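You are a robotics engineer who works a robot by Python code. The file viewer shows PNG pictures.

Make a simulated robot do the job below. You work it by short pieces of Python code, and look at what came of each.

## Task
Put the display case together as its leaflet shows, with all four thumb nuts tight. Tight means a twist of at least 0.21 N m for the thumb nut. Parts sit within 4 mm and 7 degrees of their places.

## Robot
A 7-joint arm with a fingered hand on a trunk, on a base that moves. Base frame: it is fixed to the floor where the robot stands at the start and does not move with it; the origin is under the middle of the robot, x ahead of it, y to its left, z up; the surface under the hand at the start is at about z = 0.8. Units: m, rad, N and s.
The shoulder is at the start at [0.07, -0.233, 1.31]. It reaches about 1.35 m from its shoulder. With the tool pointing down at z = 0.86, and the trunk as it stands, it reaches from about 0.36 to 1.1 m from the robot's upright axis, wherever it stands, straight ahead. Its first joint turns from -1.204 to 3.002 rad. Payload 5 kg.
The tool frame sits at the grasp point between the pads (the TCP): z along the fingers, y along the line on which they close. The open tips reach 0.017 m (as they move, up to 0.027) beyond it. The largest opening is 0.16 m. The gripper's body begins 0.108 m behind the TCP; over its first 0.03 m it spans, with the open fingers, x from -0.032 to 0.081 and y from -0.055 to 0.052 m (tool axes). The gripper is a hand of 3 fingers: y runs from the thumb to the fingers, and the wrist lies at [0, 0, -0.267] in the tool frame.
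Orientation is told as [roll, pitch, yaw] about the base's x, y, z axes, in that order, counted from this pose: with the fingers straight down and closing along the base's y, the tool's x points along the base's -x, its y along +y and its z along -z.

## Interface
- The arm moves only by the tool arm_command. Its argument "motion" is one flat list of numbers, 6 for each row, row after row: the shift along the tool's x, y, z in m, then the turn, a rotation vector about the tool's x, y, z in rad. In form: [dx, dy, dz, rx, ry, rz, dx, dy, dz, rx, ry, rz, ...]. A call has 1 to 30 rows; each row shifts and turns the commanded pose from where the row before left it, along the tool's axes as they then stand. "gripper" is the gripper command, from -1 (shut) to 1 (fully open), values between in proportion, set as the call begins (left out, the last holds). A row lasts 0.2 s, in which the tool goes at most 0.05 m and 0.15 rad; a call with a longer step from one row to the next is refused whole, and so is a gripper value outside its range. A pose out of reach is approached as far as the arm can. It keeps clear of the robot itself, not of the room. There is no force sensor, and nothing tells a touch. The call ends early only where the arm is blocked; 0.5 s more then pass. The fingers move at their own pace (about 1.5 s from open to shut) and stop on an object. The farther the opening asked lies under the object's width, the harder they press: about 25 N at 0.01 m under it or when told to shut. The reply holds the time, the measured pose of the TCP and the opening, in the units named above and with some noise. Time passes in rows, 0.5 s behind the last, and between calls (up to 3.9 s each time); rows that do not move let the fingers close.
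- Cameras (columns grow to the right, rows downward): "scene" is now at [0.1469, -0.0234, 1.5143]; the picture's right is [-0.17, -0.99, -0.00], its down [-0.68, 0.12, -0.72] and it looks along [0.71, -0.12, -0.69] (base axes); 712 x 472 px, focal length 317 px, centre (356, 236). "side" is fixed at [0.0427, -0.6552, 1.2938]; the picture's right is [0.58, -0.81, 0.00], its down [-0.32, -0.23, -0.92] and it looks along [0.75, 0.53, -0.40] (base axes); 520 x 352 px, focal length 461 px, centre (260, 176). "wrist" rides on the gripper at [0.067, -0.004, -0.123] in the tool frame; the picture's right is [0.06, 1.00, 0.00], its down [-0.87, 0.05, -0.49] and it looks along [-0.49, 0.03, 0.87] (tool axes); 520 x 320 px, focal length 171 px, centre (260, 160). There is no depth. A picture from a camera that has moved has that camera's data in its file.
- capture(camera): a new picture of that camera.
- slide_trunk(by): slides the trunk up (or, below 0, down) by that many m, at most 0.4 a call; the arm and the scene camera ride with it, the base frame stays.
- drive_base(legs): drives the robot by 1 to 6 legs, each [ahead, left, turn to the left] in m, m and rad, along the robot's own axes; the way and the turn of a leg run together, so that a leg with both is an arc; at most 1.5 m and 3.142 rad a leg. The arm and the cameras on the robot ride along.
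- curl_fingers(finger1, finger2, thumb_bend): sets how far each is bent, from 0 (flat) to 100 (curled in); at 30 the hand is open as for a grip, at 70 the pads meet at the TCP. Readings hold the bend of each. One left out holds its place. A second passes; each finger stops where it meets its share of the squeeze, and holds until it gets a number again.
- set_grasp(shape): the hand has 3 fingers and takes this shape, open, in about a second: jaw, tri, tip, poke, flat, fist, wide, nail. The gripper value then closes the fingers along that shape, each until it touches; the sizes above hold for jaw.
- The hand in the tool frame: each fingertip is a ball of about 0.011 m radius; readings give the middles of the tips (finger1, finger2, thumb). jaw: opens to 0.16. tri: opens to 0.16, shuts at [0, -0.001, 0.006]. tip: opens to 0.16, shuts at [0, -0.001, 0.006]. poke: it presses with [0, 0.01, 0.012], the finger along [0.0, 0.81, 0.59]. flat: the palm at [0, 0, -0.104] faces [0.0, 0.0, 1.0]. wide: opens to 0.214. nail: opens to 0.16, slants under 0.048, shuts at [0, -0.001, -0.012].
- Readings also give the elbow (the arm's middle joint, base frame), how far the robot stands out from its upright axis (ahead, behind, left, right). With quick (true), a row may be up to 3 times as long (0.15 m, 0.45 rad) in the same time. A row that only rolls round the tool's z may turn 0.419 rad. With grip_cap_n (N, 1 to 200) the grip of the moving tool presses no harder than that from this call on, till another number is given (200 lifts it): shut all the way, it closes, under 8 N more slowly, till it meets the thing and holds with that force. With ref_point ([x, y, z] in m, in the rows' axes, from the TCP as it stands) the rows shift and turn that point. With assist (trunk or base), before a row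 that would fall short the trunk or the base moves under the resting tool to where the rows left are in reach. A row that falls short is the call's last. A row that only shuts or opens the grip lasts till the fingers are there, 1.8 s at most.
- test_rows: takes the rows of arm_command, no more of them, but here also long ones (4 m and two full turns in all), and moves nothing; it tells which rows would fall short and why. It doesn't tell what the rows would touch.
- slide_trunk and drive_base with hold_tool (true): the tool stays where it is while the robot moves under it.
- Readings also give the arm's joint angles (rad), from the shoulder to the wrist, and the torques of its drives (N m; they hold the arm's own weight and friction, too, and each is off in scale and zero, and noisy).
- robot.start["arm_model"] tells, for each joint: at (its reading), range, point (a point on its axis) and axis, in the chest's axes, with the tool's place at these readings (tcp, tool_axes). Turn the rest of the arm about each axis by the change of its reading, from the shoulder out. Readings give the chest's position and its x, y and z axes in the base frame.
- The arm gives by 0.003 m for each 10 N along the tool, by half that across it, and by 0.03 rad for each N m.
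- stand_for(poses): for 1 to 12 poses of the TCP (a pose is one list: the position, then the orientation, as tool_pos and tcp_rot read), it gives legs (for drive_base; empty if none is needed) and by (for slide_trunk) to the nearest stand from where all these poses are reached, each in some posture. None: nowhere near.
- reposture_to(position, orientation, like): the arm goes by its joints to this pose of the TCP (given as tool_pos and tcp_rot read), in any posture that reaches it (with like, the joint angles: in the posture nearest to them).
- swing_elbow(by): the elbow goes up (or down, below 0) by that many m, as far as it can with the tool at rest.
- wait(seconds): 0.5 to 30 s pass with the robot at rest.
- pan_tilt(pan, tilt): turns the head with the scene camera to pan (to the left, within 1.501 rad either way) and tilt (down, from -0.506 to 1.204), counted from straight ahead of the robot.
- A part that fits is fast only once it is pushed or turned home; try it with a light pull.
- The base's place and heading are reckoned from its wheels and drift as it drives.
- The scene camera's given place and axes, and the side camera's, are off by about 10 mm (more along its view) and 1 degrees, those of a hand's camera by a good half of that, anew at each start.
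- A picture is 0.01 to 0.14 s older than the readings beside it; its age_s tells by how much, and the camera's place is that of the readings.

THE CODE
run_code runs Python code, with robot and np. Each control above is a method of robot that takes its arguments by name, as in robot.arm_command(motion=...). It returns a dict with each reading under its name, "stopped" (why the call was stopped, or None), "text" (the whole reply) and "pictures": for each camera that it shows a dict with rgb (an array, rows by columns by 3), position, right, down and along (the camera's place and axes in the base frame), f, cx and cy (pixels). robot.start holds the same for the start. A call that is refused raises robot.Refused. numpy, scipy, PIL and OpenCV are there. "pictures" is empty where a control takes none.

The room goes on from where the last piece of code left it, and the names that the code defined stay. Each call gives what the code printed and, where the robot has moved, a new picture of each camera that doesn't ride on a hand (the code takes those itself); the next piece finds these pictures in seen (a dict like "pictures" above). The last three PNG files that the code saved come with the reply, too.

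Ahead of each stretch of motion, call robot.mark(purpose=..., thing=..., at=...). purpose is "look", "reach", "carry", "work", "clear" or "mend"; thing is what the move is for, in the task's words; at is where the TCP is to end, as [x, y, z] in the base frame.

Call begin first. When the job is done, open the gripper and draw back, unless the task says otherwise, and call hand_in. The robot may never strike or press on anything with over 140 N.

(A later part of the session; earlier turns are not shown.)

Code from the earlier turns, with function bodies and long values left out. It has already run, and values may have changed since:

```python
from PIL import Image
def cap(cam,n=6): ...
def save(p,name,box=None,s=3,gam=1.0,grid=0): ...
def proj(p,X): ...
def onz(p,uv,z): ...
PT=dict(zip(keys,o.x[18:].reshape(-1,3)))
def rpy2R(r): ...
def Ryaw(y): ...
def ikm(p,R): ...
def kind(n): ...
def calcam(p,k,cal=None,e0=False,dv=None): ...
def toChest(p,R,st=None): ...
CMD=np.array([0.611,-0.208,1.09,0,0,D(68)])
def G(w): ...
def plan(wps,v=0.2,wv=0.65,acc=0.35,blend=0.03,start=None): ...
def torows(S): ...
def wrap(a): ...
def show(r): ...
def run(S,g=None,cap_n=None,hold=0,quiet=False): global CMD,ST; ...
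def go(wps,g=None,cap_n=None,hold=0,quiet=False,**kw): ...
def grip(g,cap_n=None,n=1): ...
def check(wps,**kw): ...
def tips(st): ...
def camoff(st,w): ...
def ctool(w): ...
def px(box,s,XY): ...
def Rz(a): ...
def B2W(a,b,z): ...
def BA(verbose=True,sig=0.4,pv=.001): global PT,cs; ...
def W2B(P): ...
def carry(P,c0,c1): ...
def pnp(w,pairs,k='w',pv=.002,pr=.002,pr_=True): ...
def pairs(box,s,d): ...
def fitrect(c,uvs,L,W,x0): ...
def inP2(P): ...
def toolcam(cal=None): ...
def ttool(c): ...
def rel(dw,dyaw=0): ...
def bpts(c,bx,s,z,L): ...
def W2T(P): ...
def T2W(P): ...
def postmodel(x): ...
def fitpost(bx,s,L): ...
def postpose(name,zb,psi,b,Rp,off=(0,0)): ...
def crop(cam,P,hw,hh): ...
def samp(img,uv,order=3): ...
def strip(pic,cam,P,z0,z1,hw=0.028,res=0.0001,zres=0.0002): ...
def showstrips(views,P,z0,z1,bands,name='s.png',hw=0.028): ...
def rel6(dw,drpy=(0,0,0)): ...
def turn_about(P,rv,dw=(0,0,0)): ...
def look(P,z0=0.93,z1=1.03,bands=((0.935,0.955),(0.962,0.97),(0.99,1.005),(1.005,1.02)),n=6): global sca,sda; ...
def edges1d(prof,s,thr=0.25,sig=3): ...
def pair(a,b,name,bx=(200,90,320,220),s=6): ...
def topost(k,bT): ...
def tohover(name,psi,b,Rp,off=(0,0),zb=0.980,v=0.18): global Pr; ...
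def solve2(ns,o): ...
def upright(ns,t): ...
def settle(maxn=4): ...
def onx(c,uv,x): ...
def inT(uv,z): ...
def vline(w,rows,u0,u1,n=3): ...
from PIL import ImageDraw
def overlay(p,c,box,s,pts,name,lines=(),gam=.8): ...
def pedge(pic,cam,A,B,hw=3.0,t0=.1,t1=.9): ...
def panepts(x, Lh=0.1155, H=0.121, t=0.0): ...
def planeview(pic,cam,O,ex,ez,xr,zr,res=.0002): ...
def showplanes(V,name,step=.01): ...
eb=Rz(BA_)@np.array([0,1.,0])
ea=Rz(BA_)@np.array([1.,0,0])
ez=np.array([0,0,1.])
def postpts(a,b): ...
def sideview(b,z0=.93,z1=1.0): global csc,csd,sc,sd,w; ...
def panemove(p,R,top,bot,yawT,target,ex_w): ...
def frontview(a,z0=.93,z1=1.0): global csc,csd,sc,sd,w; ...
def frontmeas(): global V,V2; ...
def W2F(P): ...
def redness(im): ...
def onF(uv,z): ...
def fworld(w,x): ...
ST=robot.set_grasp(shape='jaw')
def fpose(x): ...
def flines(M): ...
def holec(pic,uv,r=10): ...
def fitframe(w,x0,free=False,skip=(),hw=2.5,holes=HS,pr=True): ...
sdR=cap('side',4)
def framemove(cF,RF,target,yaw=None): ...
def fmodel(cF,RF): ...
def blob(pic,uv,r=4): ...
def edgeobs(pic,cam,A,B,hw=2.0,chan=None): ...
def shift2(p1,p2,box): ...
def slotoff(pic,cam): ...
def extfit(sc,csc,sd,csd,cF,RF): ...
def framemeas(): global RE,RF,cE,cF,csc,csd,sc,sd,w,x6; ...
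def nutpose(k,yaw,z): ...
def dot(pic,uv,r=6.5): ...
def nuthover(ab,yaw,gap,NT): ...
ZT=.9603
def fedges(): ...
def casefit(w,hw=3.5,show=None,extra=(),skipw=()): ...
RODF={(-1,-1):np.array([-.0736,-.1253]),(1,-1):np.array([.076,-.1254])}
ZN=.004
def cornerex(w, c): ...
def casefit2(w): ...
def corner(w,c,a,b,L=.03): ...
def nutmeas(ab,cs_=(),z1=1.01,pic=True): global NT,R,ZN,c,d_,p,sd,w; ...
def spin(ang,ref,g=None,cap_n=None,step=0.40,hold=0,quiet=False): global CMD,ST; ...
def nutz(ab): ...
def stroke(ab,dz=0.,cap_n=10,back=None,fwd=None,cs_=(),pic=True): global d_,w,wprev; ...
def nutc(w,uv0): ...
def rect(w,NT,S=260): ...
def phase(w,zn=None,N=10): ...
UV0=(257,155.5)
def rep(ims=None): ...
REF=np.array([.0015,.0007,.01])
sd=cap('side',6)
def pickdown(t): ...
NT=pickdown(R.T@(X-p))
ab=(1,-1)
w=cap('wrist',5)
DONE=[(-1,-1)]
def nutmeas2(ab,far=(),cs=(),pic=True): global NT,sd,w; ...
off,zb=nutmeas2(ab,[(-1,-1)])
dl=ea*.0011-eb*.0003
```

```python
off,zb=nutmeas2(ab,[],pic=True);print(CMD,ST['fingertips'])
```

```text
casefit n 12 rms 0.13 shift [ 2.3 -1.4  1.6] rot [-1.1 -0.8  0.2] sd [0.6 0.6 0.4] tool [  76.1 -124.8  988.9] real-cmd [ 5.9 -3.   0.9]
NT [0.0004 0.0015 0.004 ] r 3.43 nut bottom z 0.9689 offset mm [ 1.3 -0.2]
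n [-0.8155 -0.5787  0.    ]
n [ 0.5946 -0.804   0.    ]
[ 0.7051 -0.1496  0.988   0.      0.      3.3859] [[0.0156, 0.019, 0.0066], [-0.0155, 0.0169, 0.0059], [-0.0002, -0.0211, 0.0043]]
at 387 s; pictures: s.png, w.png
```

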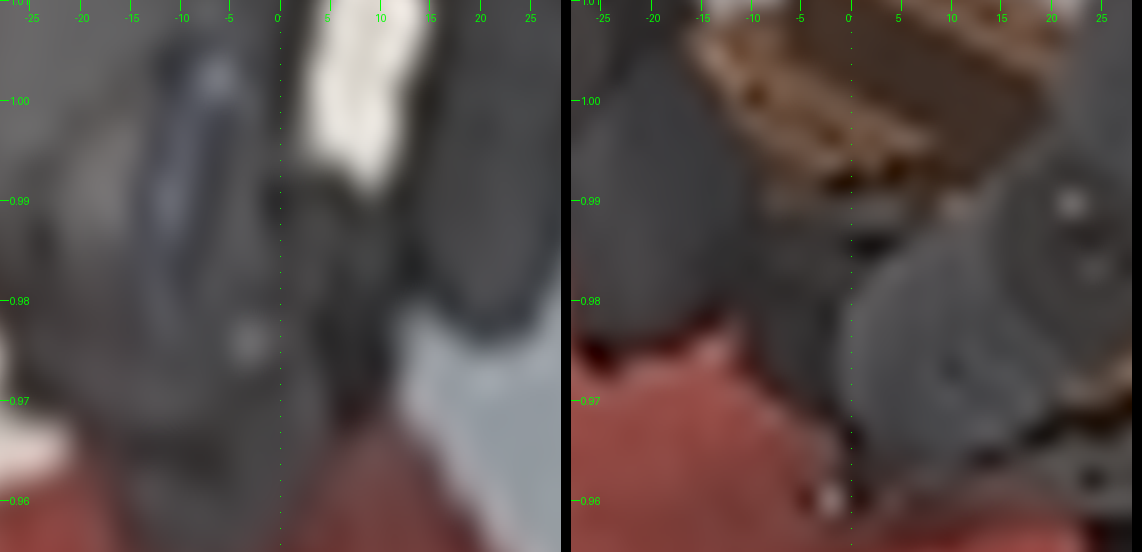

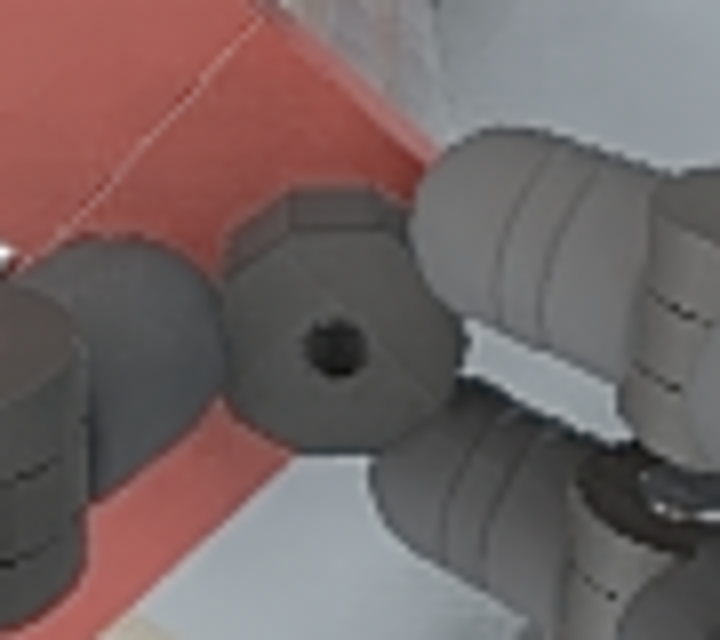

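```python
dl=-ea*.0012
go([rel(dl-ez*.001),rel(dl-ez*.0052)],v=.015,blend=.0005)
off,zb=nutmeas2(ab,[],pic=True);print(CMD,ST['fingertips'])
```

```text
t 387.8 pos [ 0.7054 -0.1495  0.9836] rpy [   0.     0.3 -165.9] err mm [ 1.3 -0.5  0.8] mrad [0. 6. 1.] w 0.018 stop None
   q [ 2.14  0.87 -2.3   1.96 -1.18  0.22 -2.79] tq [45.32, -13.28, 12.53, -2.38, 0.25, 0.53, 0.03] chest z 1.3097
casefit n 11 rms 0.1 shift [ 1.6 -1.5  0.9] rot [-0.5  0.4 -0.5] sd [0.6 0.6 0.5] tool [  74.7 -124.4  984.3] real-cmd [ 5.9 -2.5  1.5]
NT [0.0005 0.0018 0.004 ] r 3.39 nut bottom z 0.9643 offset mm [ 0.3 -0. ]
n [-0.8156 -0.5786  0.    ]
n [ 0.5946 -0.804   0.    ]
[ 0.7041 -0.149   0.9828  0.      0.      3.3859] [[0.0156, 0.019, 0.0066], [-0.0155, 0.0169, 0.0059], [-0.0002, -0.0207, 0.0037]]
at 388 s; pictures: scene, side, s.png, w.png
```

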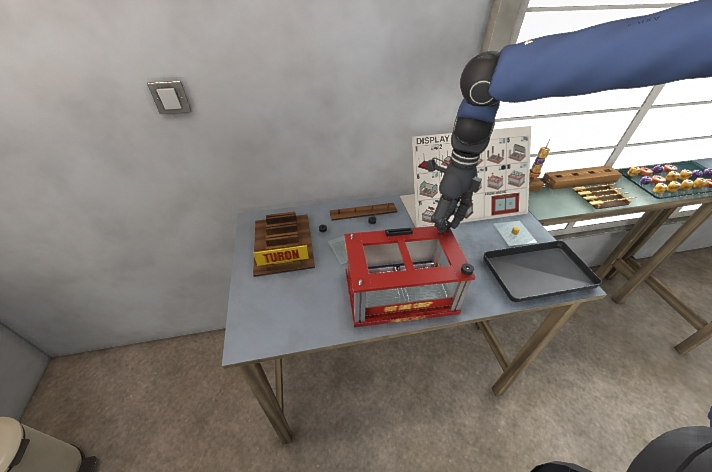

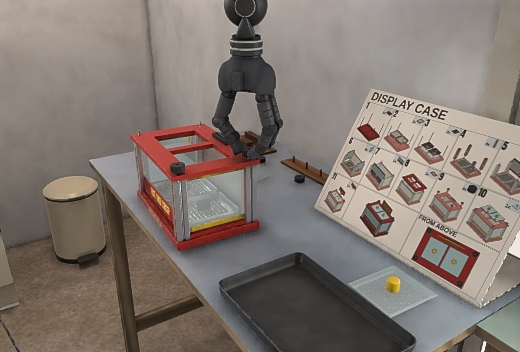

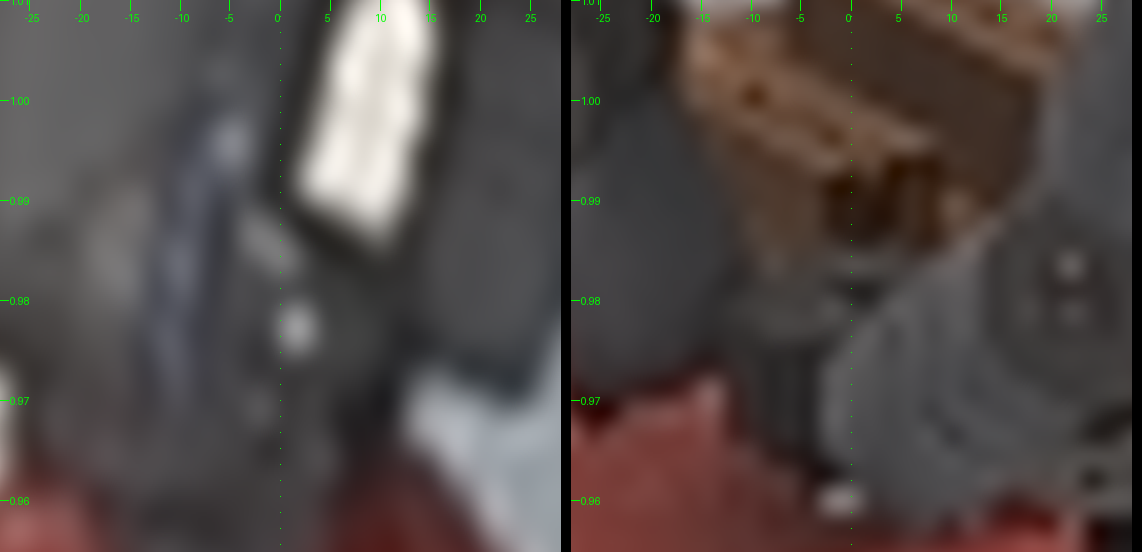

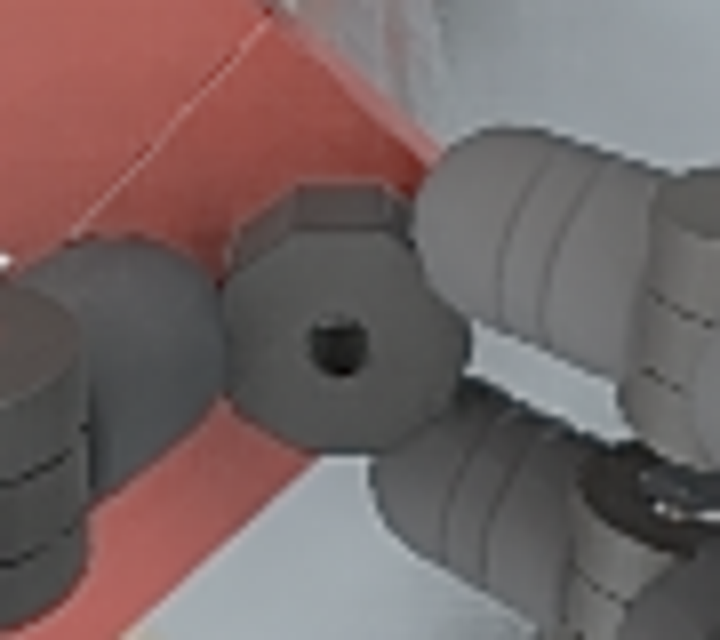

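```python
TOT=0.
def ztop(): return .9803-min(TOT,27.)/27*.004
def nutT(w):
    uv=nutc(w,UV0);return inT(uv,CMD[2]+.0005-ztop())
def wind(q=-2.8):
    global REF,w
    spin(q-ST['joint angles'][6],REF,g=G(.031),pre=1,quiet=True)
    w=cap('wrist',5);n=nutT(w);print(ST['t'],'open q7',ST['joint angles'][6],ST['joint torques'],'nut',n.round(4))
    REF=np.array([n[0]+.0009,n[1],.01]);return n
def turn(ang=None,cap_n=10,dz=0.,close=True):
    global TOT,w
    if ang is None: ang=2.75-ST['joint angles'][6]
    if close: spin(ang,REF,g=-1,cap_n=cap_n,pre=2,dz=dz,quiet=True)
    else: spin(ang,REF,dz=dz,quiet=True)
    TOT+=ang;w=cap('wrist',5);ph=phase(w)
    print(ST['t'],'TOT',round(TOT,2),'q7',ST['joint angles'][6],ST['joint torques'],np.array(ST['fingertips'])[:,1].tolist(),'nut',nutT(w).round(4),'ph',ph[:2])
    IMS.append(rect(w,ph[2]));Image.fromarray(np.concatenate(IMS[-5:],1)).save('r.png')
IMS=[];ph=phase(w);print(ph);IMS.append(rect(w,ph[2]))
REF=np.array([NT[0]+.0009,NT[1],.01])
robot.mark(purpose='work',thing='back right thumb nut',at=[float(CMD[0]),float(CMD[1]),.981])
turn(dz=.0016,close=False)
sd=cap('side',6);showstrips([(sd,calcam(sd,'sd'))],B2W(.0747,-.1246,0),.955,1.0,());print(shift2(sdR,sd,(172,232,262,252)))
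c,p,R=casefit(w)
```

```text
(14.0, 0.159, array([0.0005, 0.0018, 0.004 ]), 0.0139)
391.6 TOT 5.54 q7 2.714 [46.12, -11.07, 13.6, -3.47, 0.71, -0.1, -0.03] [0.019, 0.0169, -0.0209] nut [0.0013 0.0016 0.0022] ph (14.0, 0.093)
n [ 0.5946 -0.804   0.    ]
[-0.0088 -0.045 ]
casefit n 14 rms 0.08 shift [1.5 0.2 1.1] rot [ 0.4  0.7 -0.5] sd [0.4 0.6 0.6] tool [  74.4 -124.8  982.9] real-cmd [ 5.9 -1.2  1.7]
at 392 s; pictures: scene, side, r.png, s.png
```

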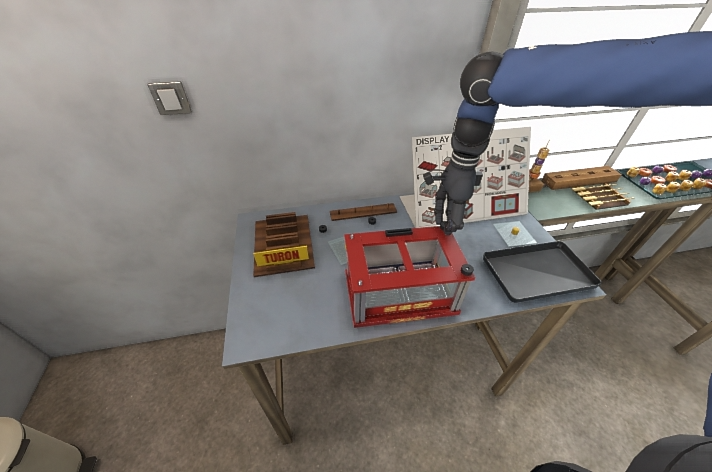

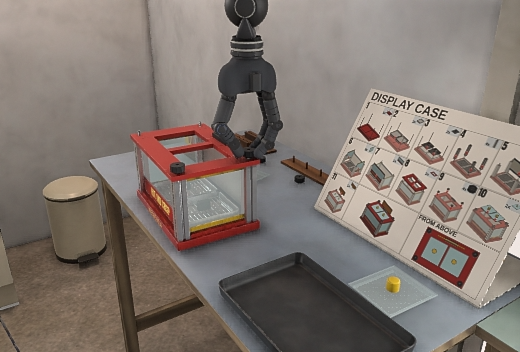

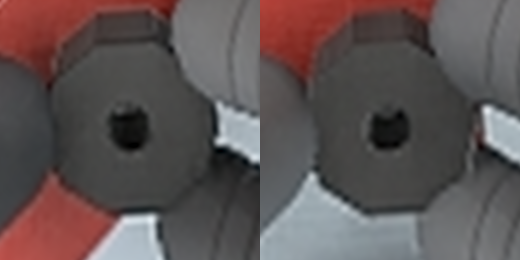

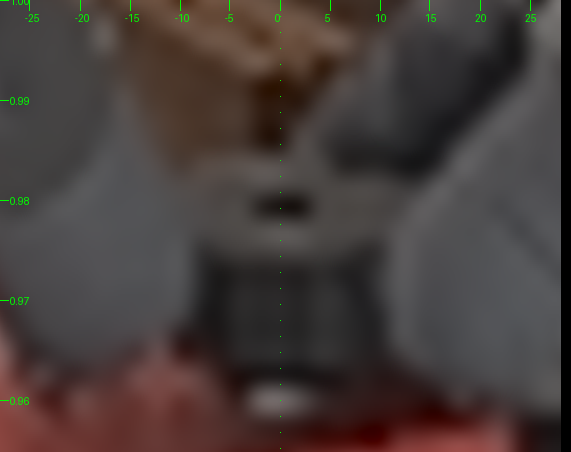

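```python
for i in range(2):
    n=wind();c,p,R=casefit(w);dz=float(np.clip(p[2]-.9812,0,.0008));print('dz',dz)
    if abs(n[0])>.003 or abs(n[1]-.002)>.003: print('off');break
    turn(dz=dz)
sd=cap('side',6);showstrips([(sd,calcam(sd,'sd'))],B2W(.0747,-.1246,0),.955,1.0,());print(shift2(sdR,sd,(172,232,262,252)))
c,p,R=casefit(w);print(CMD)
```

```text
396.5 open q7 -2.744 [48.42, -14.39, 12.5, -5.7, -0.08, -0.07, 0.01] nut [0.0016 0.0019 0.0022]
casefit n 10 rms 0.08 shift [ 2.2 -1.  -0. ] rot [ 0.2  0.5 -1.4] sd [0.7 0.7 0.5] tool [  74.7 -124.5  982.7] real-cmd [ 5.8 -2.6  1.5]
dz 0.0008
401.2 TOT 11.03 q7 2.698 [47.53, -11.49, 13.81, -3.18, 1.36, -0.32, -0.01] [0.0206, 0.0144, -0.02] nut [0.002  0.0017 0.0022] ph (0.0, 0.092)
406.0 open q7 -2.74 [47.97, -13.65, 12.06, -4.26, -0.13, -0.2, 0.04] nut [0.0008 0.0024 0.0022]
casefit n 11 rms 0.02 shift [ 2.  -1.3 -0. ] rot [ 1.4  0.5 -7.1] sd [0.6 0.7 0.5] tool [  74.4 -123.8  980.5] real-cmd [ 5.8 -1.9  0.1]
dz 0.0
410.6 TOT 16.52 q7 2.691 [47.5, -8.96, 12.85, -2.92, -1.33, -0.02, -0.15] [0.019, 0.0169, -0.0183] nut [0.0005 0.0017 0.003 ] ph (18.0, 0.061)
n [ 0.5946 -0.804   0.    ]
[-0.0071 -0.0375]
casefit n 13 rms 0.12 shift [2.7 0.7 1.1] rot [ 0.2 -0.4 -1.2] sd [0.4 0.6 0.5] tool [  74.3 -124.1  980.2] real-cmd [ 6.3 -0.1 -0.2]
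[ 0.7033 -0.1511  0.9804  0.      0.     -2.1231]
at 411 s; pictures: scene, side, r.png, s.png
```

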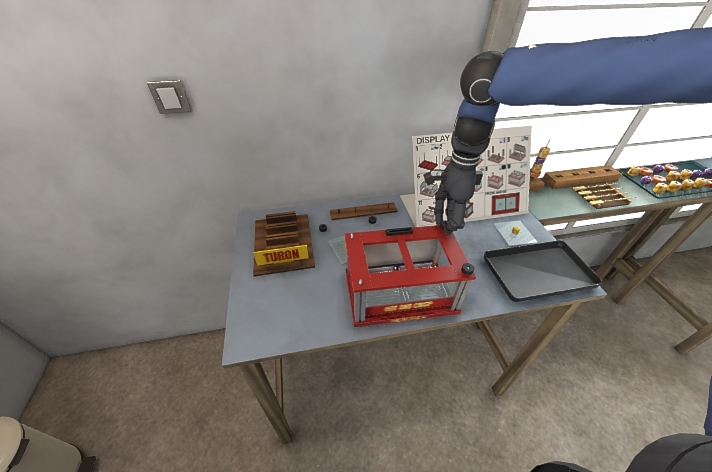

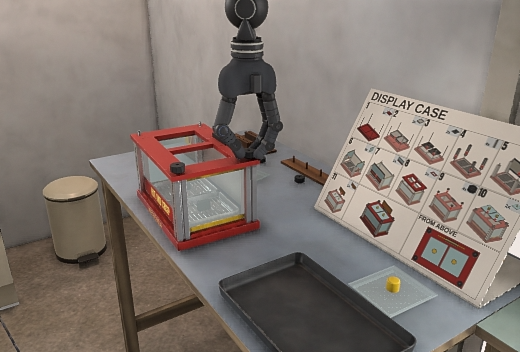

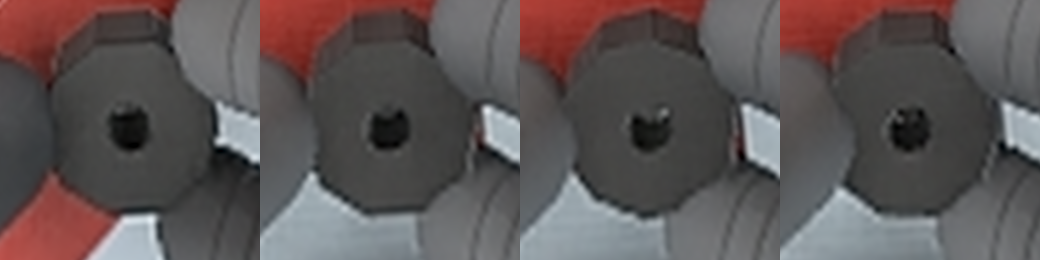

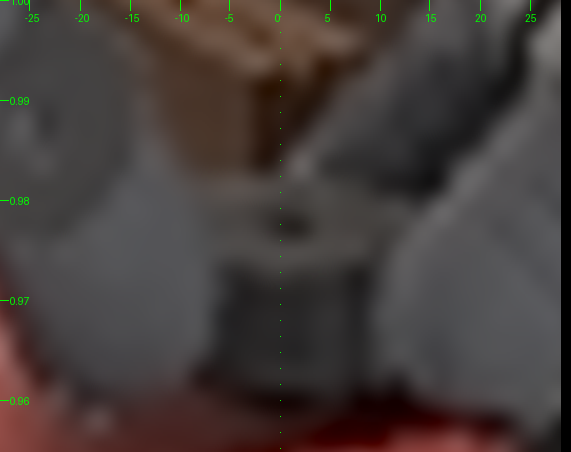

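```python
n=wind();c,p,R=casefit(w);assert abs(n[0])<.003 and abs(n[1]-.002)<.003
turn(dz=-.0003 if p[2]<.9805 else 0.)
assert ST['joint torques'][6]<.2
n=wind();c,p,R=casefit(w);assert abs(n[0])<.003 and abs(n[1]-.002)<.003
turn(3.6,cap_n=18)
sd=cap('side',6);showstrips([(sd,calcam(sd,'sd'))],B2W(.0747,-.1246,0),.955,1.0,());print(shift2(sdR,sd,(172,232,262,252)))
```

```text
415.5 open q7 -2.745 [47.57, -14.2, 12.08, -4.32, -0.12, -0.11, 0.03] nut [0.0002 0.0016 0.003 ]
casefit n 11 rms 0.04 shift [ 2.3 -1.8  0.6] rot [ 1.4  0.5 -5.5] sd [0.6 0.7 0.5] tool [  75.1 -124.3  980.1] real-cmd [ 6.3 -2.6 -0.3]
420.2 TOT 22.02 q7 2.693 [50.21, -10.88, 15.01, -2.58, 0.28, 0.42, 0.0] [0.0193, 0.017, -0.0206] nut [0.0006 0.0024 0.0041] ph (11.0, 0.082)
424.9 open q7 -2.747 [46.8, -14.06, 12.75, -4.07, -0.05, -0.11, -0.09] nut [-0.0001  0.0026  0.0041]
casefit n 10 rms 0.1 shift [ 2.4 -1.7  0.7] rot [ 0.   0.6 -2.1] sd [0.7 0.7 0.5] tool [  75.1 -123.2  981.4] real-cmd [ 6.7 -1.6  0.8]
428.7 TOT 25.62 q7 0.799 [49.42, -10.64, 14.5, -2.24, -0.84, 0.68, -0.02] [0.0191, 0.017, -0.0192] nut [-0.0005  0.0022  0.0047] ph (31.0, 0.072)
n [ 0.5946 -0.804   0.    ]
[-0.1631  0.0424]
at 429 s; pictures: scene, side, r.png, s.png
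```

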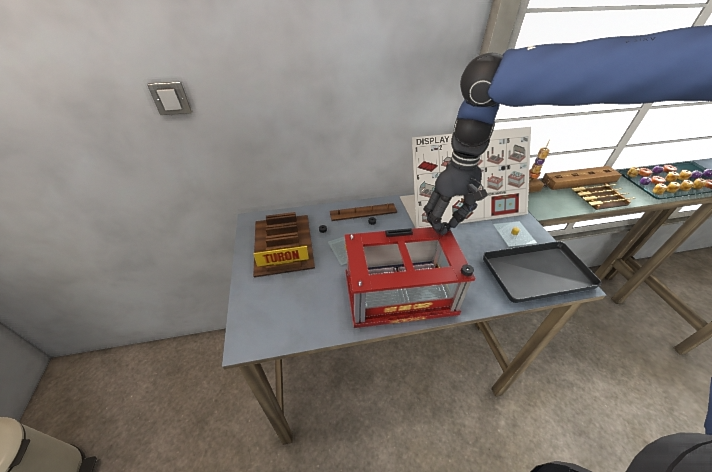

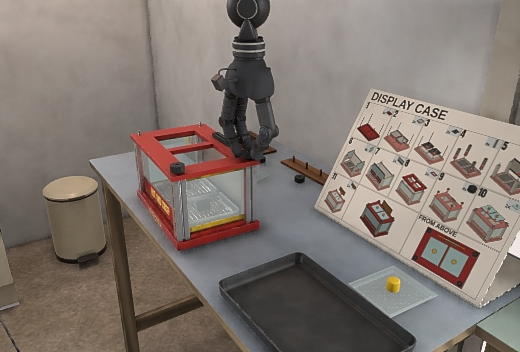

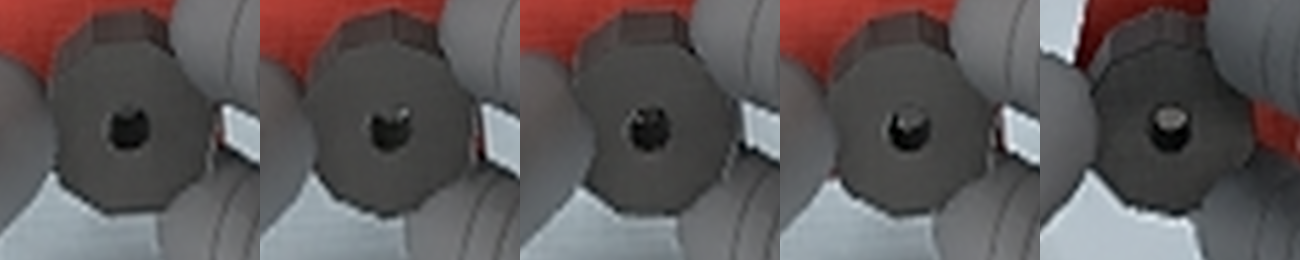

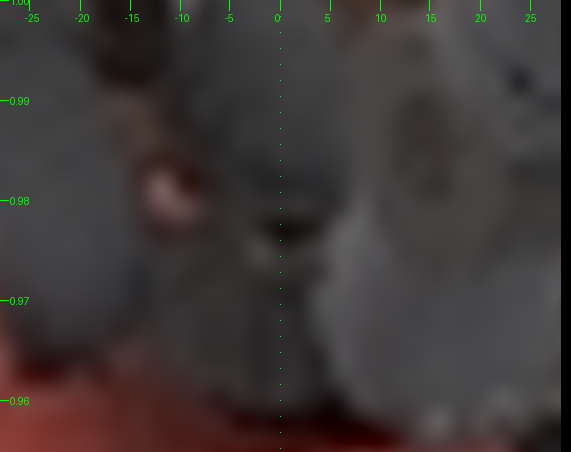

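```python
for i in range(2):
    turn(.97,close=False)
    if ST['joint torques'][6]>.33: break
sd=cap('side',6);print(shift2(sdR,sd,(172,232,262,252)))
```

```text
429.7 TOT 26.59 q7 1.772 [47.72, -10.83, 13.61, -3.36, 0.06, 0.13, 0.16] [0.0191, 0.0179, -0.019] nut [-0.0013  0.0026  0.0048] ph (21.0, 0.102)
430.8 TOT 27.56 q7 2.74 [47.65, -8.6, 13.77, -4.12, -1.56, -0.9, 0.26] [0.0168, 0.0193, -0.019] nut [-0.0008  0.0025  0.0049] ph (17.0, 0.114)
[-0.1577  0.0096]
at 431 s; pictures: scene, side, r.png
```

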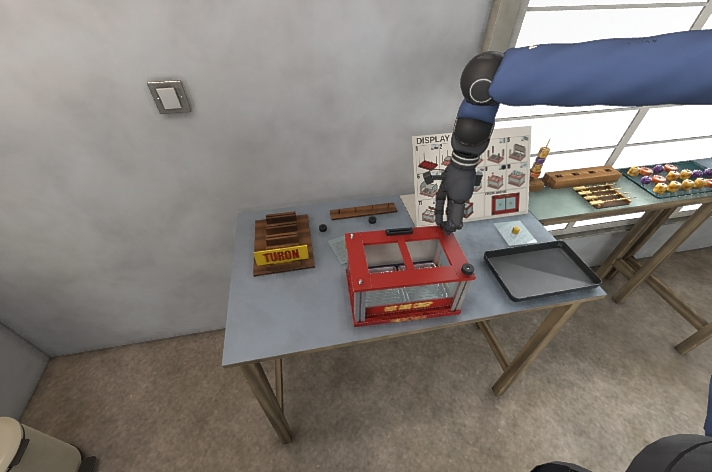

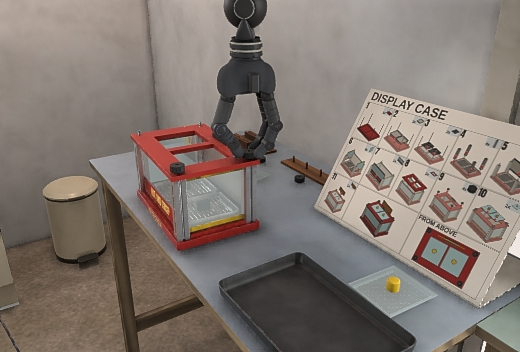

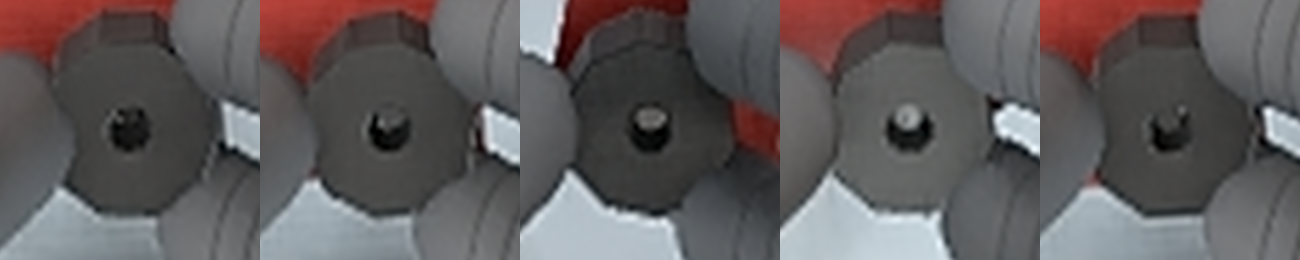

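```python
def worldph():
    ph=phase(w);return round((ph[0]-np.degrees(ST['tcp_rot'][2]))%36,1)
print('world',worldph())
n=wind(1.1);print('world',worldph())
turn(.4,cap_n=20);print('world',worldph())
for i in range(3):
    if ST['joint torques'][6]>.42: break
    turn(.4,close=False);print('world',worldph())
    if ST['joint torques'][6]>.36: break
sd=cap('side',6);print(shift2(sdR,sd,(172,232,262,252)))
```

```text
world 33.3
433.4 open q7 1.094 [47.23, -11.29, 13.83, -3.7, 0.09, -0.28, -0.02] nut [0.0002 0.0037 0.0049]
world 32.3
435.3 TOT 27.96 q7 1.496 [48.7, -10.0, 12.64, -5.08, -0.22, -1.07, 0.3] [0.0181, 0.018, -0.0194] nut [-0.0008  0.0031  0.0049] ph (19.0, 0.107)
world 0.2
436.1 TOT 28.36 q7 1.89 [49.33, -9.47, 13.11, -5.79, -1.29, -1.52, 0.39] [0.0181, 0.018, -0.0182] nut [-0.0007  0.0032  0.0049] ph (13.0, 0.102)
world 16.9
[-0.1764  0.0153]
at 436 s; pictures: scene, side, r.png
```

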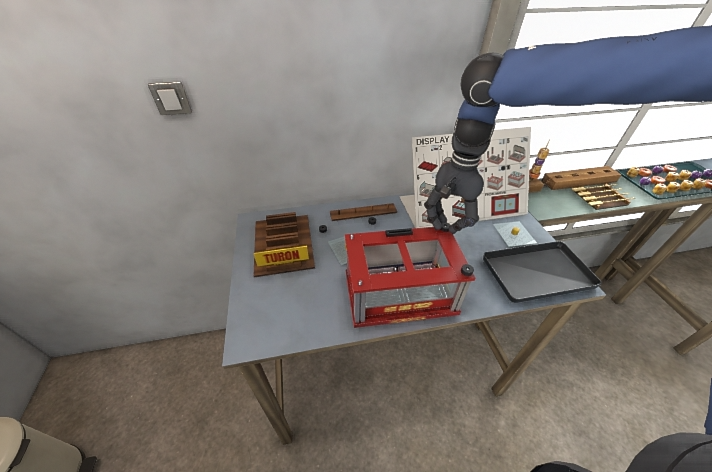

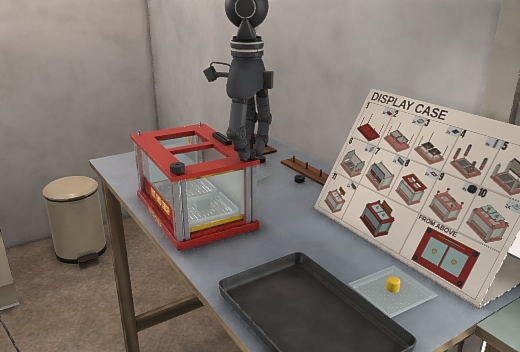

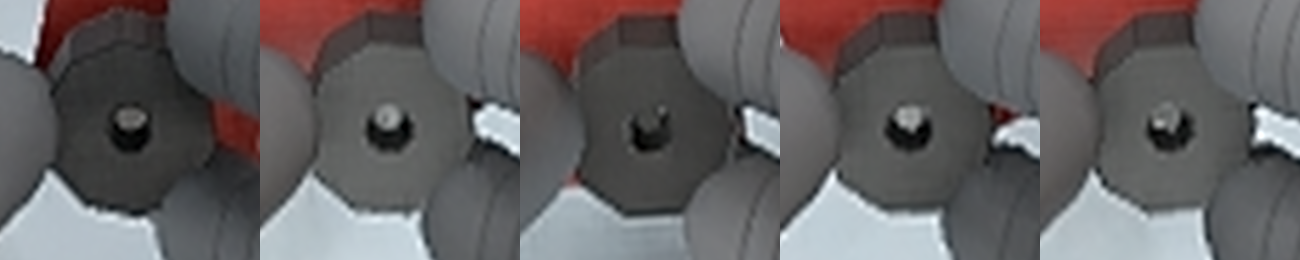

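```python
DONE.append((1,-1));RODF[(-1,1)]=np.array([-.0735,.1239]);RODF[(1,1)]=np.array([.0759,.1239])
robot.mark(purpose='clear',thing='back right thumb nut',at=[float(CMD[0]),float(CMD[1]),1.01])
run(np.array([CMD]),g=G(.034),hold=1,quiet=True);w=cap('wrist',5);print('world',worldph(),np.degrees(CMD[5]))
Y3=np.radians(0);H=nutpose('n3',Y3,.835)-[.001,-.001,0,0,0,0]
via=T2W(np.array([.88,.215,1.0]))
wps=[rel((0,0,.035)),(*via,np.radians(-12)),np.r_[H[:2],.90,H[3:]],H]
check(wps)
robot.mark(purpose='reach',thing='third thumb nut',at=[float(x) for x in np.r_[H[:2],.819]])
go(wps,v=[.12,.22,.2,.12],wv=.7,blend=[.02,.07,.04,0])
def seenut(k):
    global w
    w=cap('wrist',5);save(w,'w.png',None,2,.7);c=calcam(w,'w')
    d0=proj(c,PT[k]);d_,r_=dot(w,d0);X=onz(c,d_,.8154);p,R=ttool(c);t=R.T@(X-p);print(d0,d_,r_,X,t);return t
t=seenut('n3')
```

```text
world 16.3 -76.43607930174865
19 rows; every row is in reach
t 441.3 pos [ 0.9791 -0.1199  0.8365] rpy [1.2 0.  0.3] err mm [ 1.2 -1.   1.5] mrad [1. 0. 5.] w 0.0348 stop None
   q [ 1.73  0.42 -2.19  1.23 -1.08  0.33  0.44] tq [69.64, -1.23, 10.73, -5.42, 0.0, -0.19, -0.02] chest z 1.3131
[259.219  150.0557] [258.6264 151.4117] 3.5394748425073117 [ 0.9817 -0.1178  0.8154] [-0.0009  0.0028  0.02  ]
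at 441 s; pictures: scene, side, w.png
```

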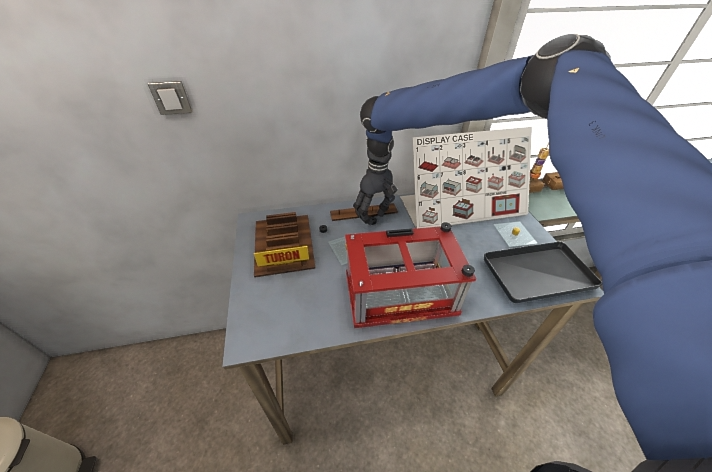

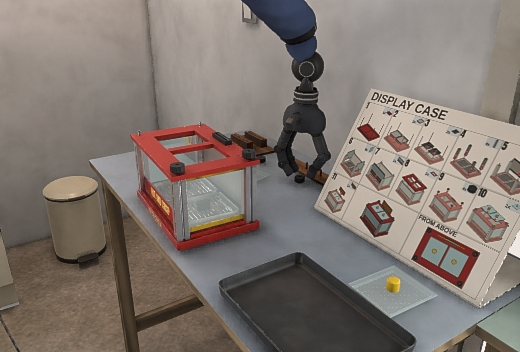

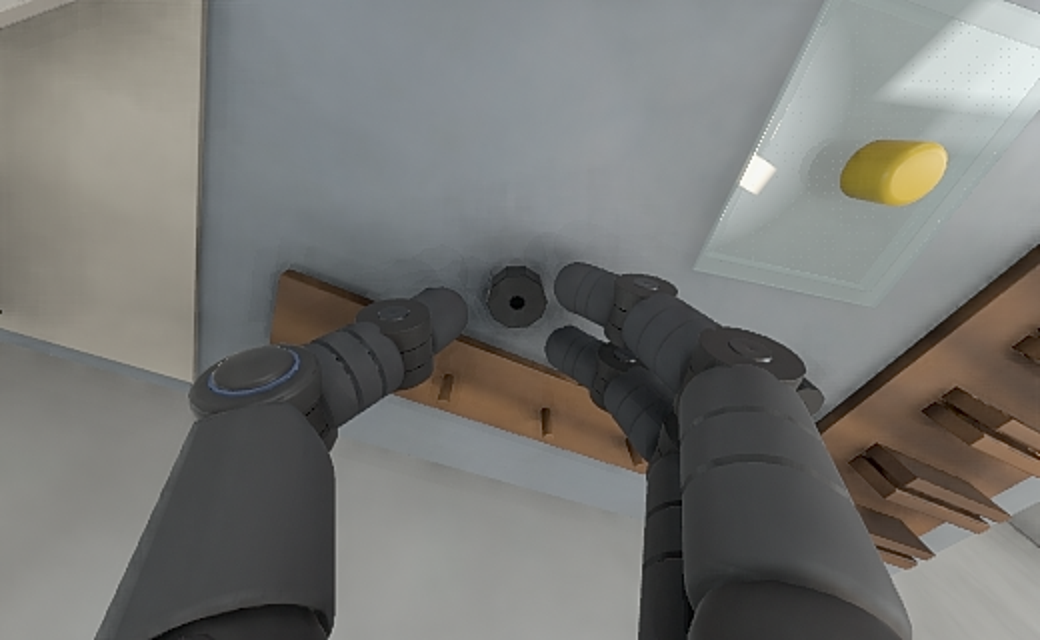

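```python
wL=w
NT=pickdown(t+[.0008,0,0])
ab=(-1,1);Hh=nuthover(ab,np.radians(215),.004,NT)-[.003,-.002,0,0,0,0]
via=T2W(np.array([.83,.30,1.02]))
wps=[rel((0,0,.08)),np.r_[via,0,0,np.radians(70)],np.r_[Hh[:2],1.02,0,0,np.radians(210)],Hh]
check(wps)
```

```text
nut in tool [-0.      0.0019  0.0043] CMD [ 0.9774 -0.1184  0.8188  0.02    0.      0.    ] [71.04, -0.32, 11.26, -5.8, 0.14, -0.16, 0.0]
t 444.2 pos [ 0.9812 -0.1181  0.8202] rpy [1.2 0.  0.2] err mm [3.8 0.3 1.4] mrad [1. 0. 4.] w 0.0188 stop None
   q [ 1.71  0.41 -2.19  1.21 -1.06  0.32  0.44] tq [69.14, -0.98, 10.6, -5.55, -0.14, -0.21, 0.04] chest z 1.3131
NT [0.     0.0012 0.004 ] 3.896302442878813 [[0.0148, 0.0186, 0.0061], [-0.0148, 0.0167, 0.0063], [0.0005, -0.0207, 0.0041]]
40 rows; every row is in reach
at 444 s; pictures: scene, side, w.png
```

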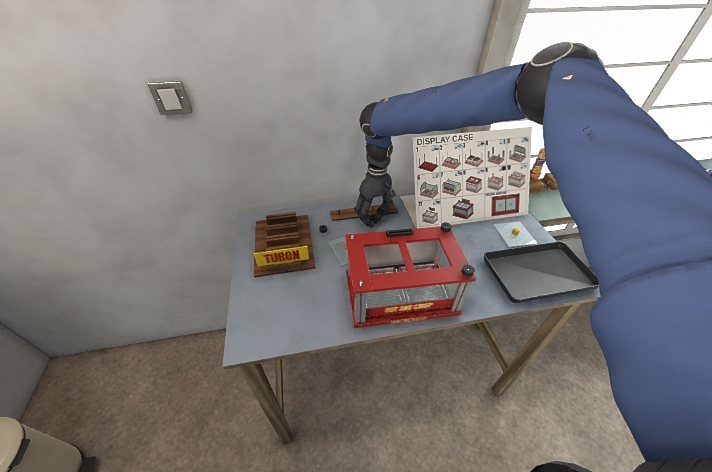

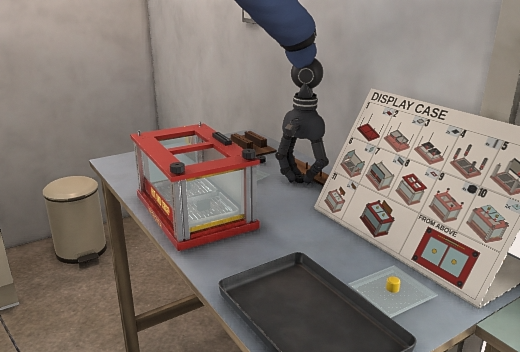

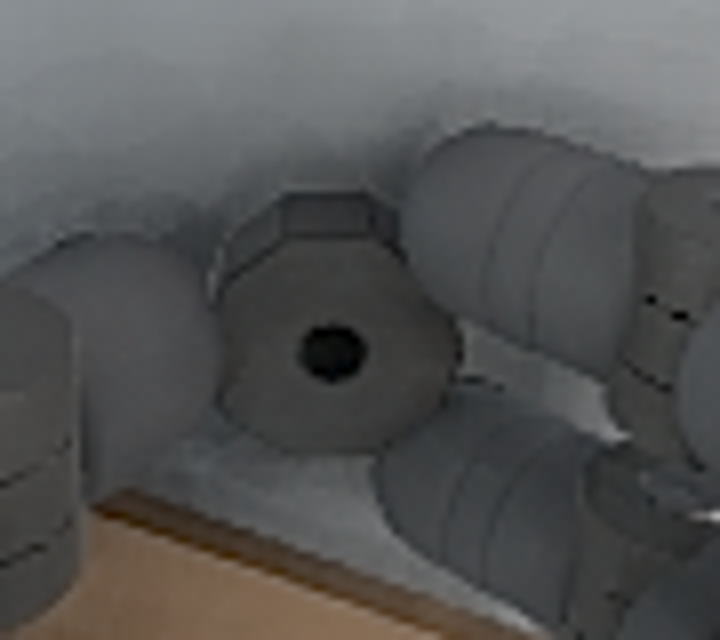

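```python
wps=[rel((0,0,.05),np.radians(12)),np.r_[via,0,0,np.radians(85)],np.r_[Hh[:2],1.015,0,0,np.radians(211)],Hh]
S=plan(wps,v=[.14,.24,.24,.1],wv=.73,blend=[.025,.06,.012,0],acc=.5);rw=torows(S);print(len(rw),np.linalg.norm(rw[:,3:],axis=1).max(),np.linalg.norm(rw[:,:3],axis=1).max())
robot.mark(purpose='carry',thing='third thumb nut',at=[float(x) for x in np.r_[Hh[:2],.982]])
run(S)
off,zb=nutmeas2(ab,[]);save(w,'w2.png',None,2,.7)
```

```text
29 0.14361214261782118 0.022419508397752034
t 450.4 pos [0.6785 0.1392 0.9985] rpy [  -0.2    0.1 -145. ] err mm [ 2.7 -1.2  2. ] mrad [-3.  1. -0.] w 0.0185 stop None
   q [ 2.17  0.5  -2.2   2.3  -1.    0.18 -2.47] tq [48.34, -3.55, 10.56, -4.11, 0.13, -0.1, 0.09] chest z 1.3111
casefit n 25 rms 0.04 shift [-0.4  0.7  1.3] rot [-2.   4.  -6.1] sd [1.  0.5 0.8] tool [-76.1 126.  998.3] real-cmd [ 5.  -1.1  1.8]
NT [-0.      0.0009  0.004 ] r 3.61 nut bottom z 0.9783 offset mm [-1.8  1.6]
n [-0.5837 -0.812   0.    ]
n [ 0.7697 -0.6384  0.    ]
at 450 s; pictures: scene, side, s.png, w.png, w2.png
```

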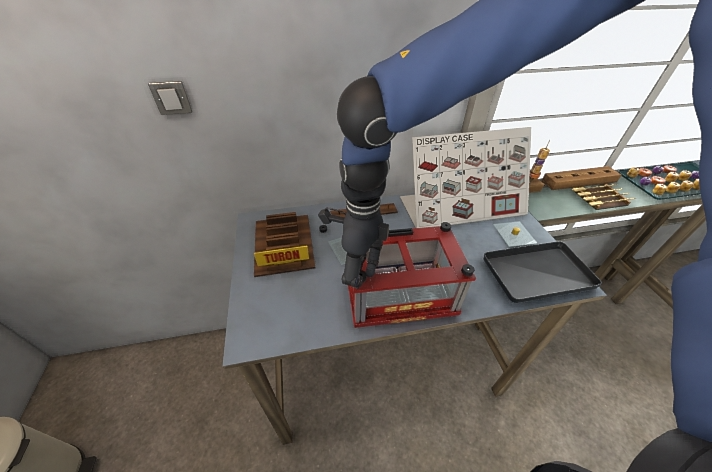

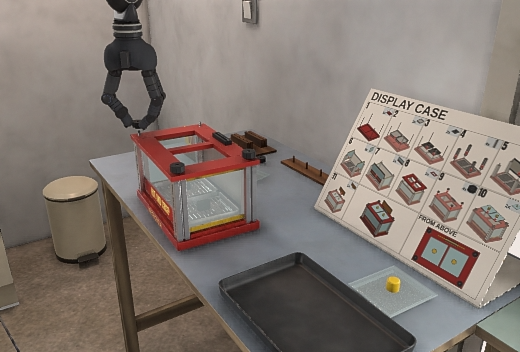

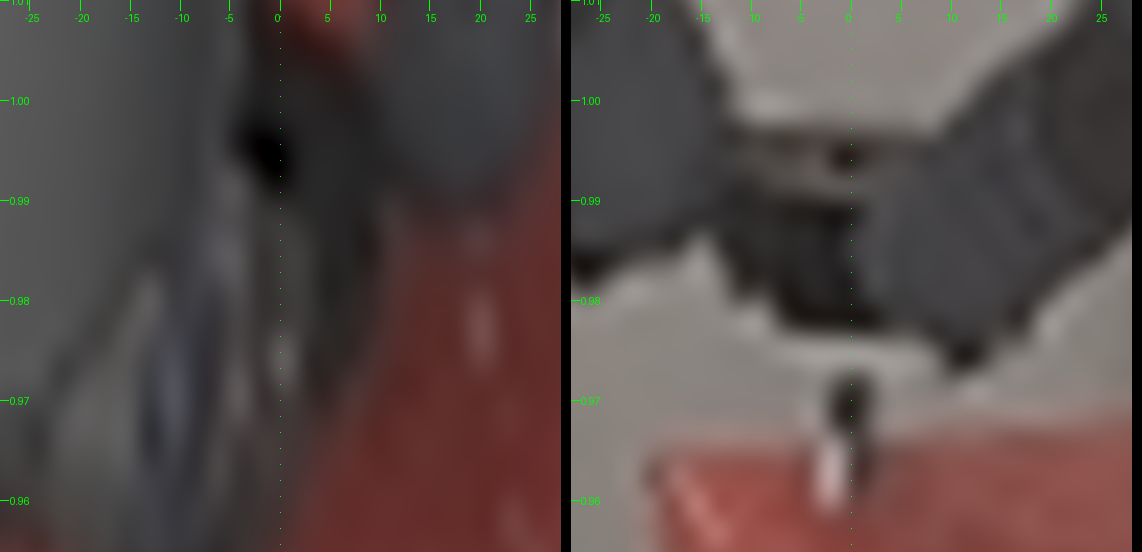

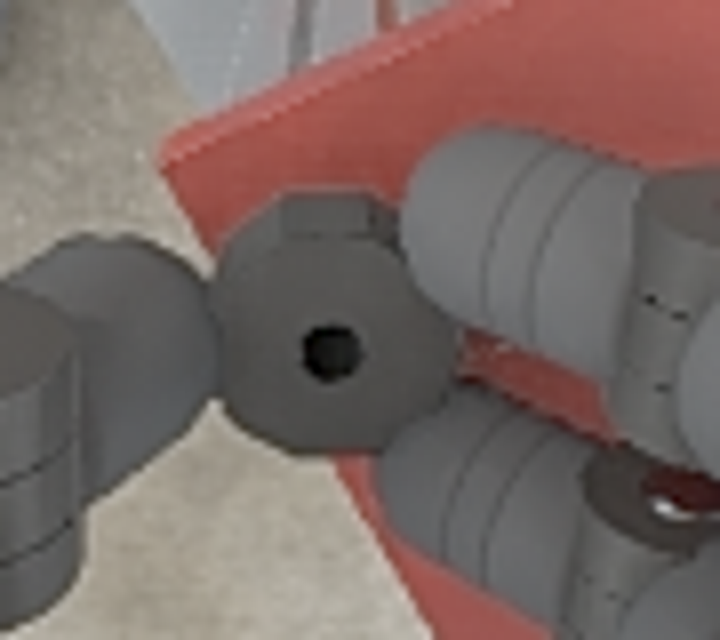

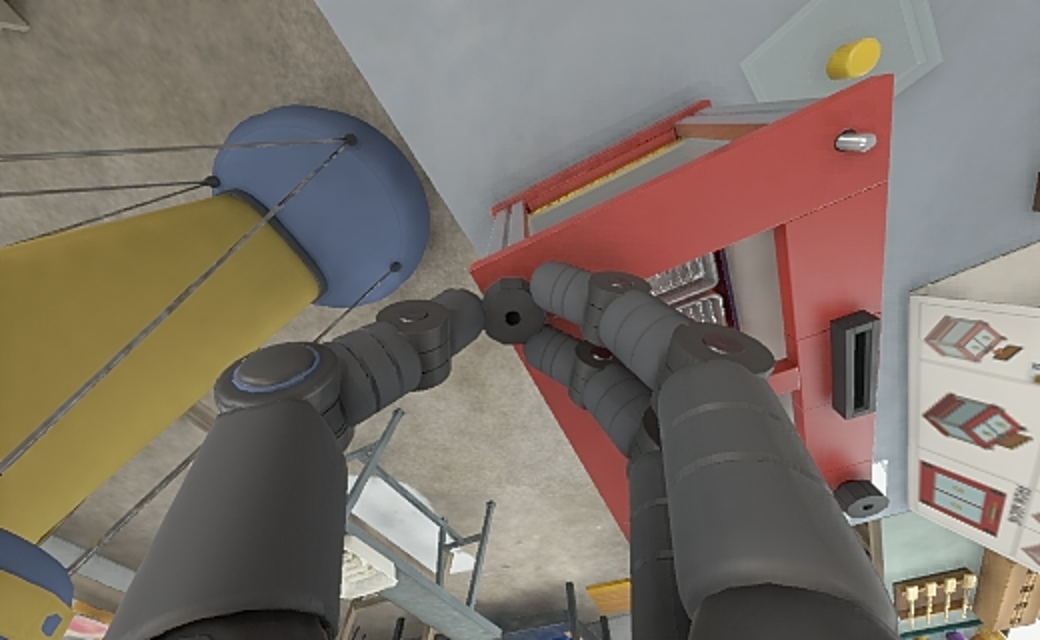

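```python
off,zb=nutmeas2(ab,[(1,-1)],cs=[(1,1)],pic=False)
c,p,R=casefit(w);ex=[corner(w,c,1,1)];X=B2W(*RODF[(1,-1)],.9763);ex.append((X,dot(w,proj(c,X),3.5)[0]));c,p,R=casefit(w,extra=ex)
save(w,'w2.png',(405,50,450,90),16,.8,5);im=Image.open('w2.png').convert('RGB');dr=ImageDraw.Draw(im)
for z in(ZT,.9725):
    P=np.array([B2W(RODF[(1,1)][0]+.003*np.cos(a),RODF[(1,1)][1]+.003*np.sin(a),z) for a in np.linspace(0,6.3,30)]);u=(proj(c,P)-[405,50])*16;dr.line([tuple(x) for x in u],fill=(0,255,0))
im.save('w2.png')
```

```text
casefit n 25 rms 0.05 shift [-0.4  0.7  1.3] rot [-2.1  4.1 -6. ] sd [1.  0.5 0.8] tool [-76.1 126.  998.3] real-cmd [ 5.  -1.1  1.8]
far nut [433.1 253. ] [433.8 253.7] 1.6
casefit n 24 rms 0.06 shift [-1.2  0.5  0.8] rot [-0.5  7.  -3.5] sd [0.9 0.6 0.8] tool [-76.3 125.5 997.7] real-cmd [ 4.6 -1.4  1.2]
NT [-0.      0.0009  0.004 ] r 3.6 nut bottom z 0.9777 offset mm [-1.9  1.1]
casefit n 25 rms 0.05 shift [-0.4  0.7  1.3] rot [-2.1  4.1 -6. ] sd [1.  0.5 0.8] tool [-76.1 126.  998.3] real-cmd [ 5.  -1.1  1.8]
casefit n 24 rms 0.06 shift [-1.2  0.5  0.8] rot [-0.5  7.  -3.5] sd [0.9 0.6 0.8] tool [-76.3 125.5 997.7] real-cmd [ 4.6 -1.4  1.2]
at 450 s; pictures: w2.png
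```

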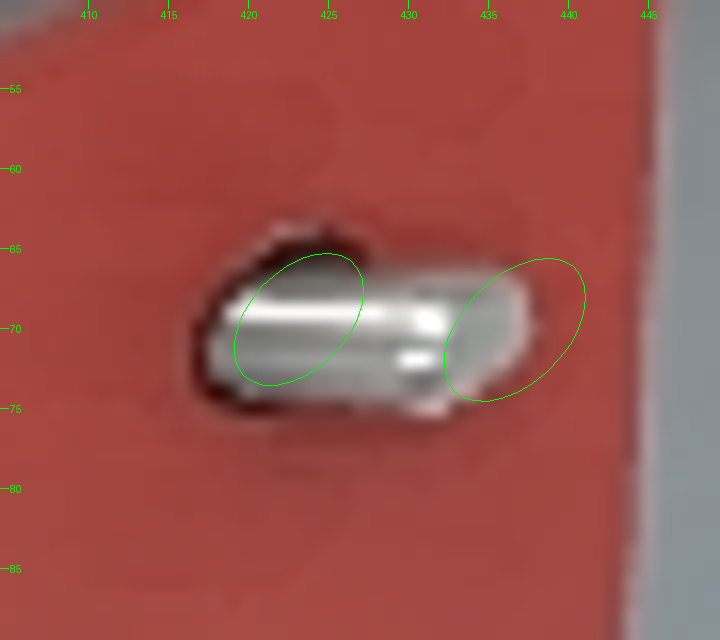

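```python
print(W2B(onz(c,np.array([421.7,70.6]),ZT)).round(4))
RODF[(-1,1)]=np.array([-.0748,.1239]);RODF[(1,1)]=np.array([.0746,.1239])
dy=.3;R0=rpy2R(CMD[3:]);R1=rpy2R(CMD[3:]+[0,0,dy]);n_=NT+[.0009,0,0]
go([rel((R0-R1)@n_+ea*.0002-eb*.0014+ez*(.9738-zb),dy)],v=.03)
off,zb=nutmeas2(ab,[(1,-1)],cs=[(1,1)]);save(w,'w2.png',None,2,.7)
```

```text
[0.0744 0.1241 0.9603]
t 454.6 pos [0.6771 0.1413 0.9945] rpy [  -0.3    0.1 -127.7] err mm [-0.5  1.7  1.9] mrad [-5.  2.  2.] w 0.0185 stop None
   q [ 2.17  0.49 -2.22  2.3  -0.98  0.18 -2.76] tq [46.91, -4.35, 10.22, -4.01, 0.07, -0.23, 0.01] chest z 1.3102
casefit n 28 rms 0.11 shift [-0.4 -0.6  1.7] rot [ 4.2  0.9 -6.1] sd [0.6 0.7 0.6] tool [-78.8 125.7 995.3] real-cmd [0.6 0.6 2.7]
far nut [380.1 281.5] [nan nan] nan
Traceback (most recent call last):
  File "code206", line 5, in <module>
    off,zb=nutmeas2(ab,[(1,-1)],cs=[(1,1)]);save(w,'w2.png',None,2,.7)
           ~~~~~~~~^^^^^^^^^^^^^^^^^^^^^^^^
  File "code192", line 7, in nutmeas2
    if ex: c,p,R=casefit(w,extra=ex)
                 ~~~~~~~^^^^^^^^^^^^
  File "code163", line 37, in casefit
    o=least_squares(res,d,x_scale=.001,loss='soft_l1');d=o.x
ValueError: Residuals are not finite in the initial point.
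at 455 s; pictures: scene, side
```

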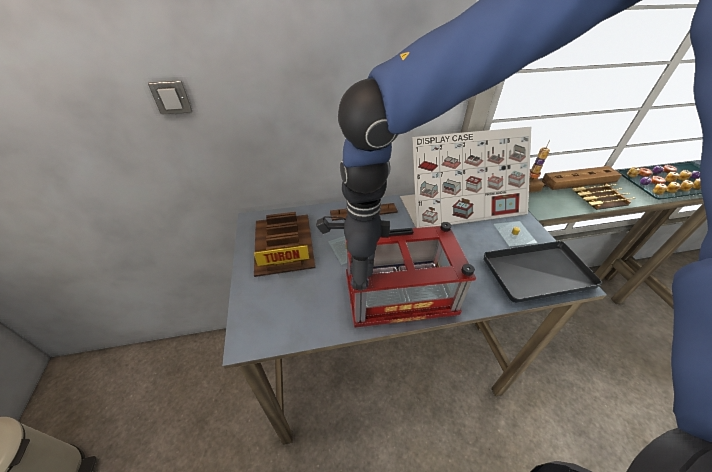

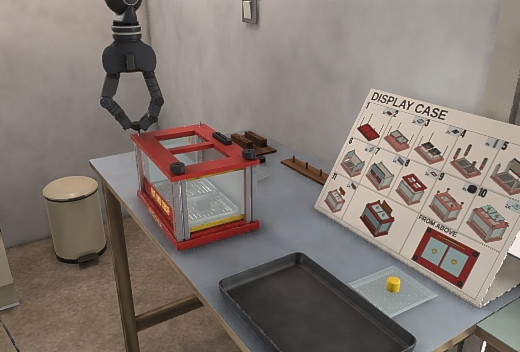

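```python
off,zb=nutmeas2(ab,[],cs=[(1,1)]);save(w,'w2.png',None,2,.7)
```

```text
casefit n 28 rms 0.13 shift [-0.4 -0.6  1.8] rot [ 4.2  0.9 -6.2] sd [0.6 0.7 0.6] tool [-78.8 125.8 995.3] real-cmd [0.6 0.7 2.7]
casefit n 28 rms 0.2 shift [-1.5 -1.1  0.6] rot [ 3.4  5.5 -2.4] sd [1.  1.  0.9] tool [-79.  124.6 994.2] real-cmd [-0.  -0.3  1.6]
NT [0.0001 0.001  0.004 ] r 3.54 nut bottom z 0.9742 offset mm [-3.3  0.7]
n [-0.5837 -0.812   0.    ]
n [ 0.7697 -0.6384  0.    ]
at 455 s; pictures: s.png, w.png, w2.png
```

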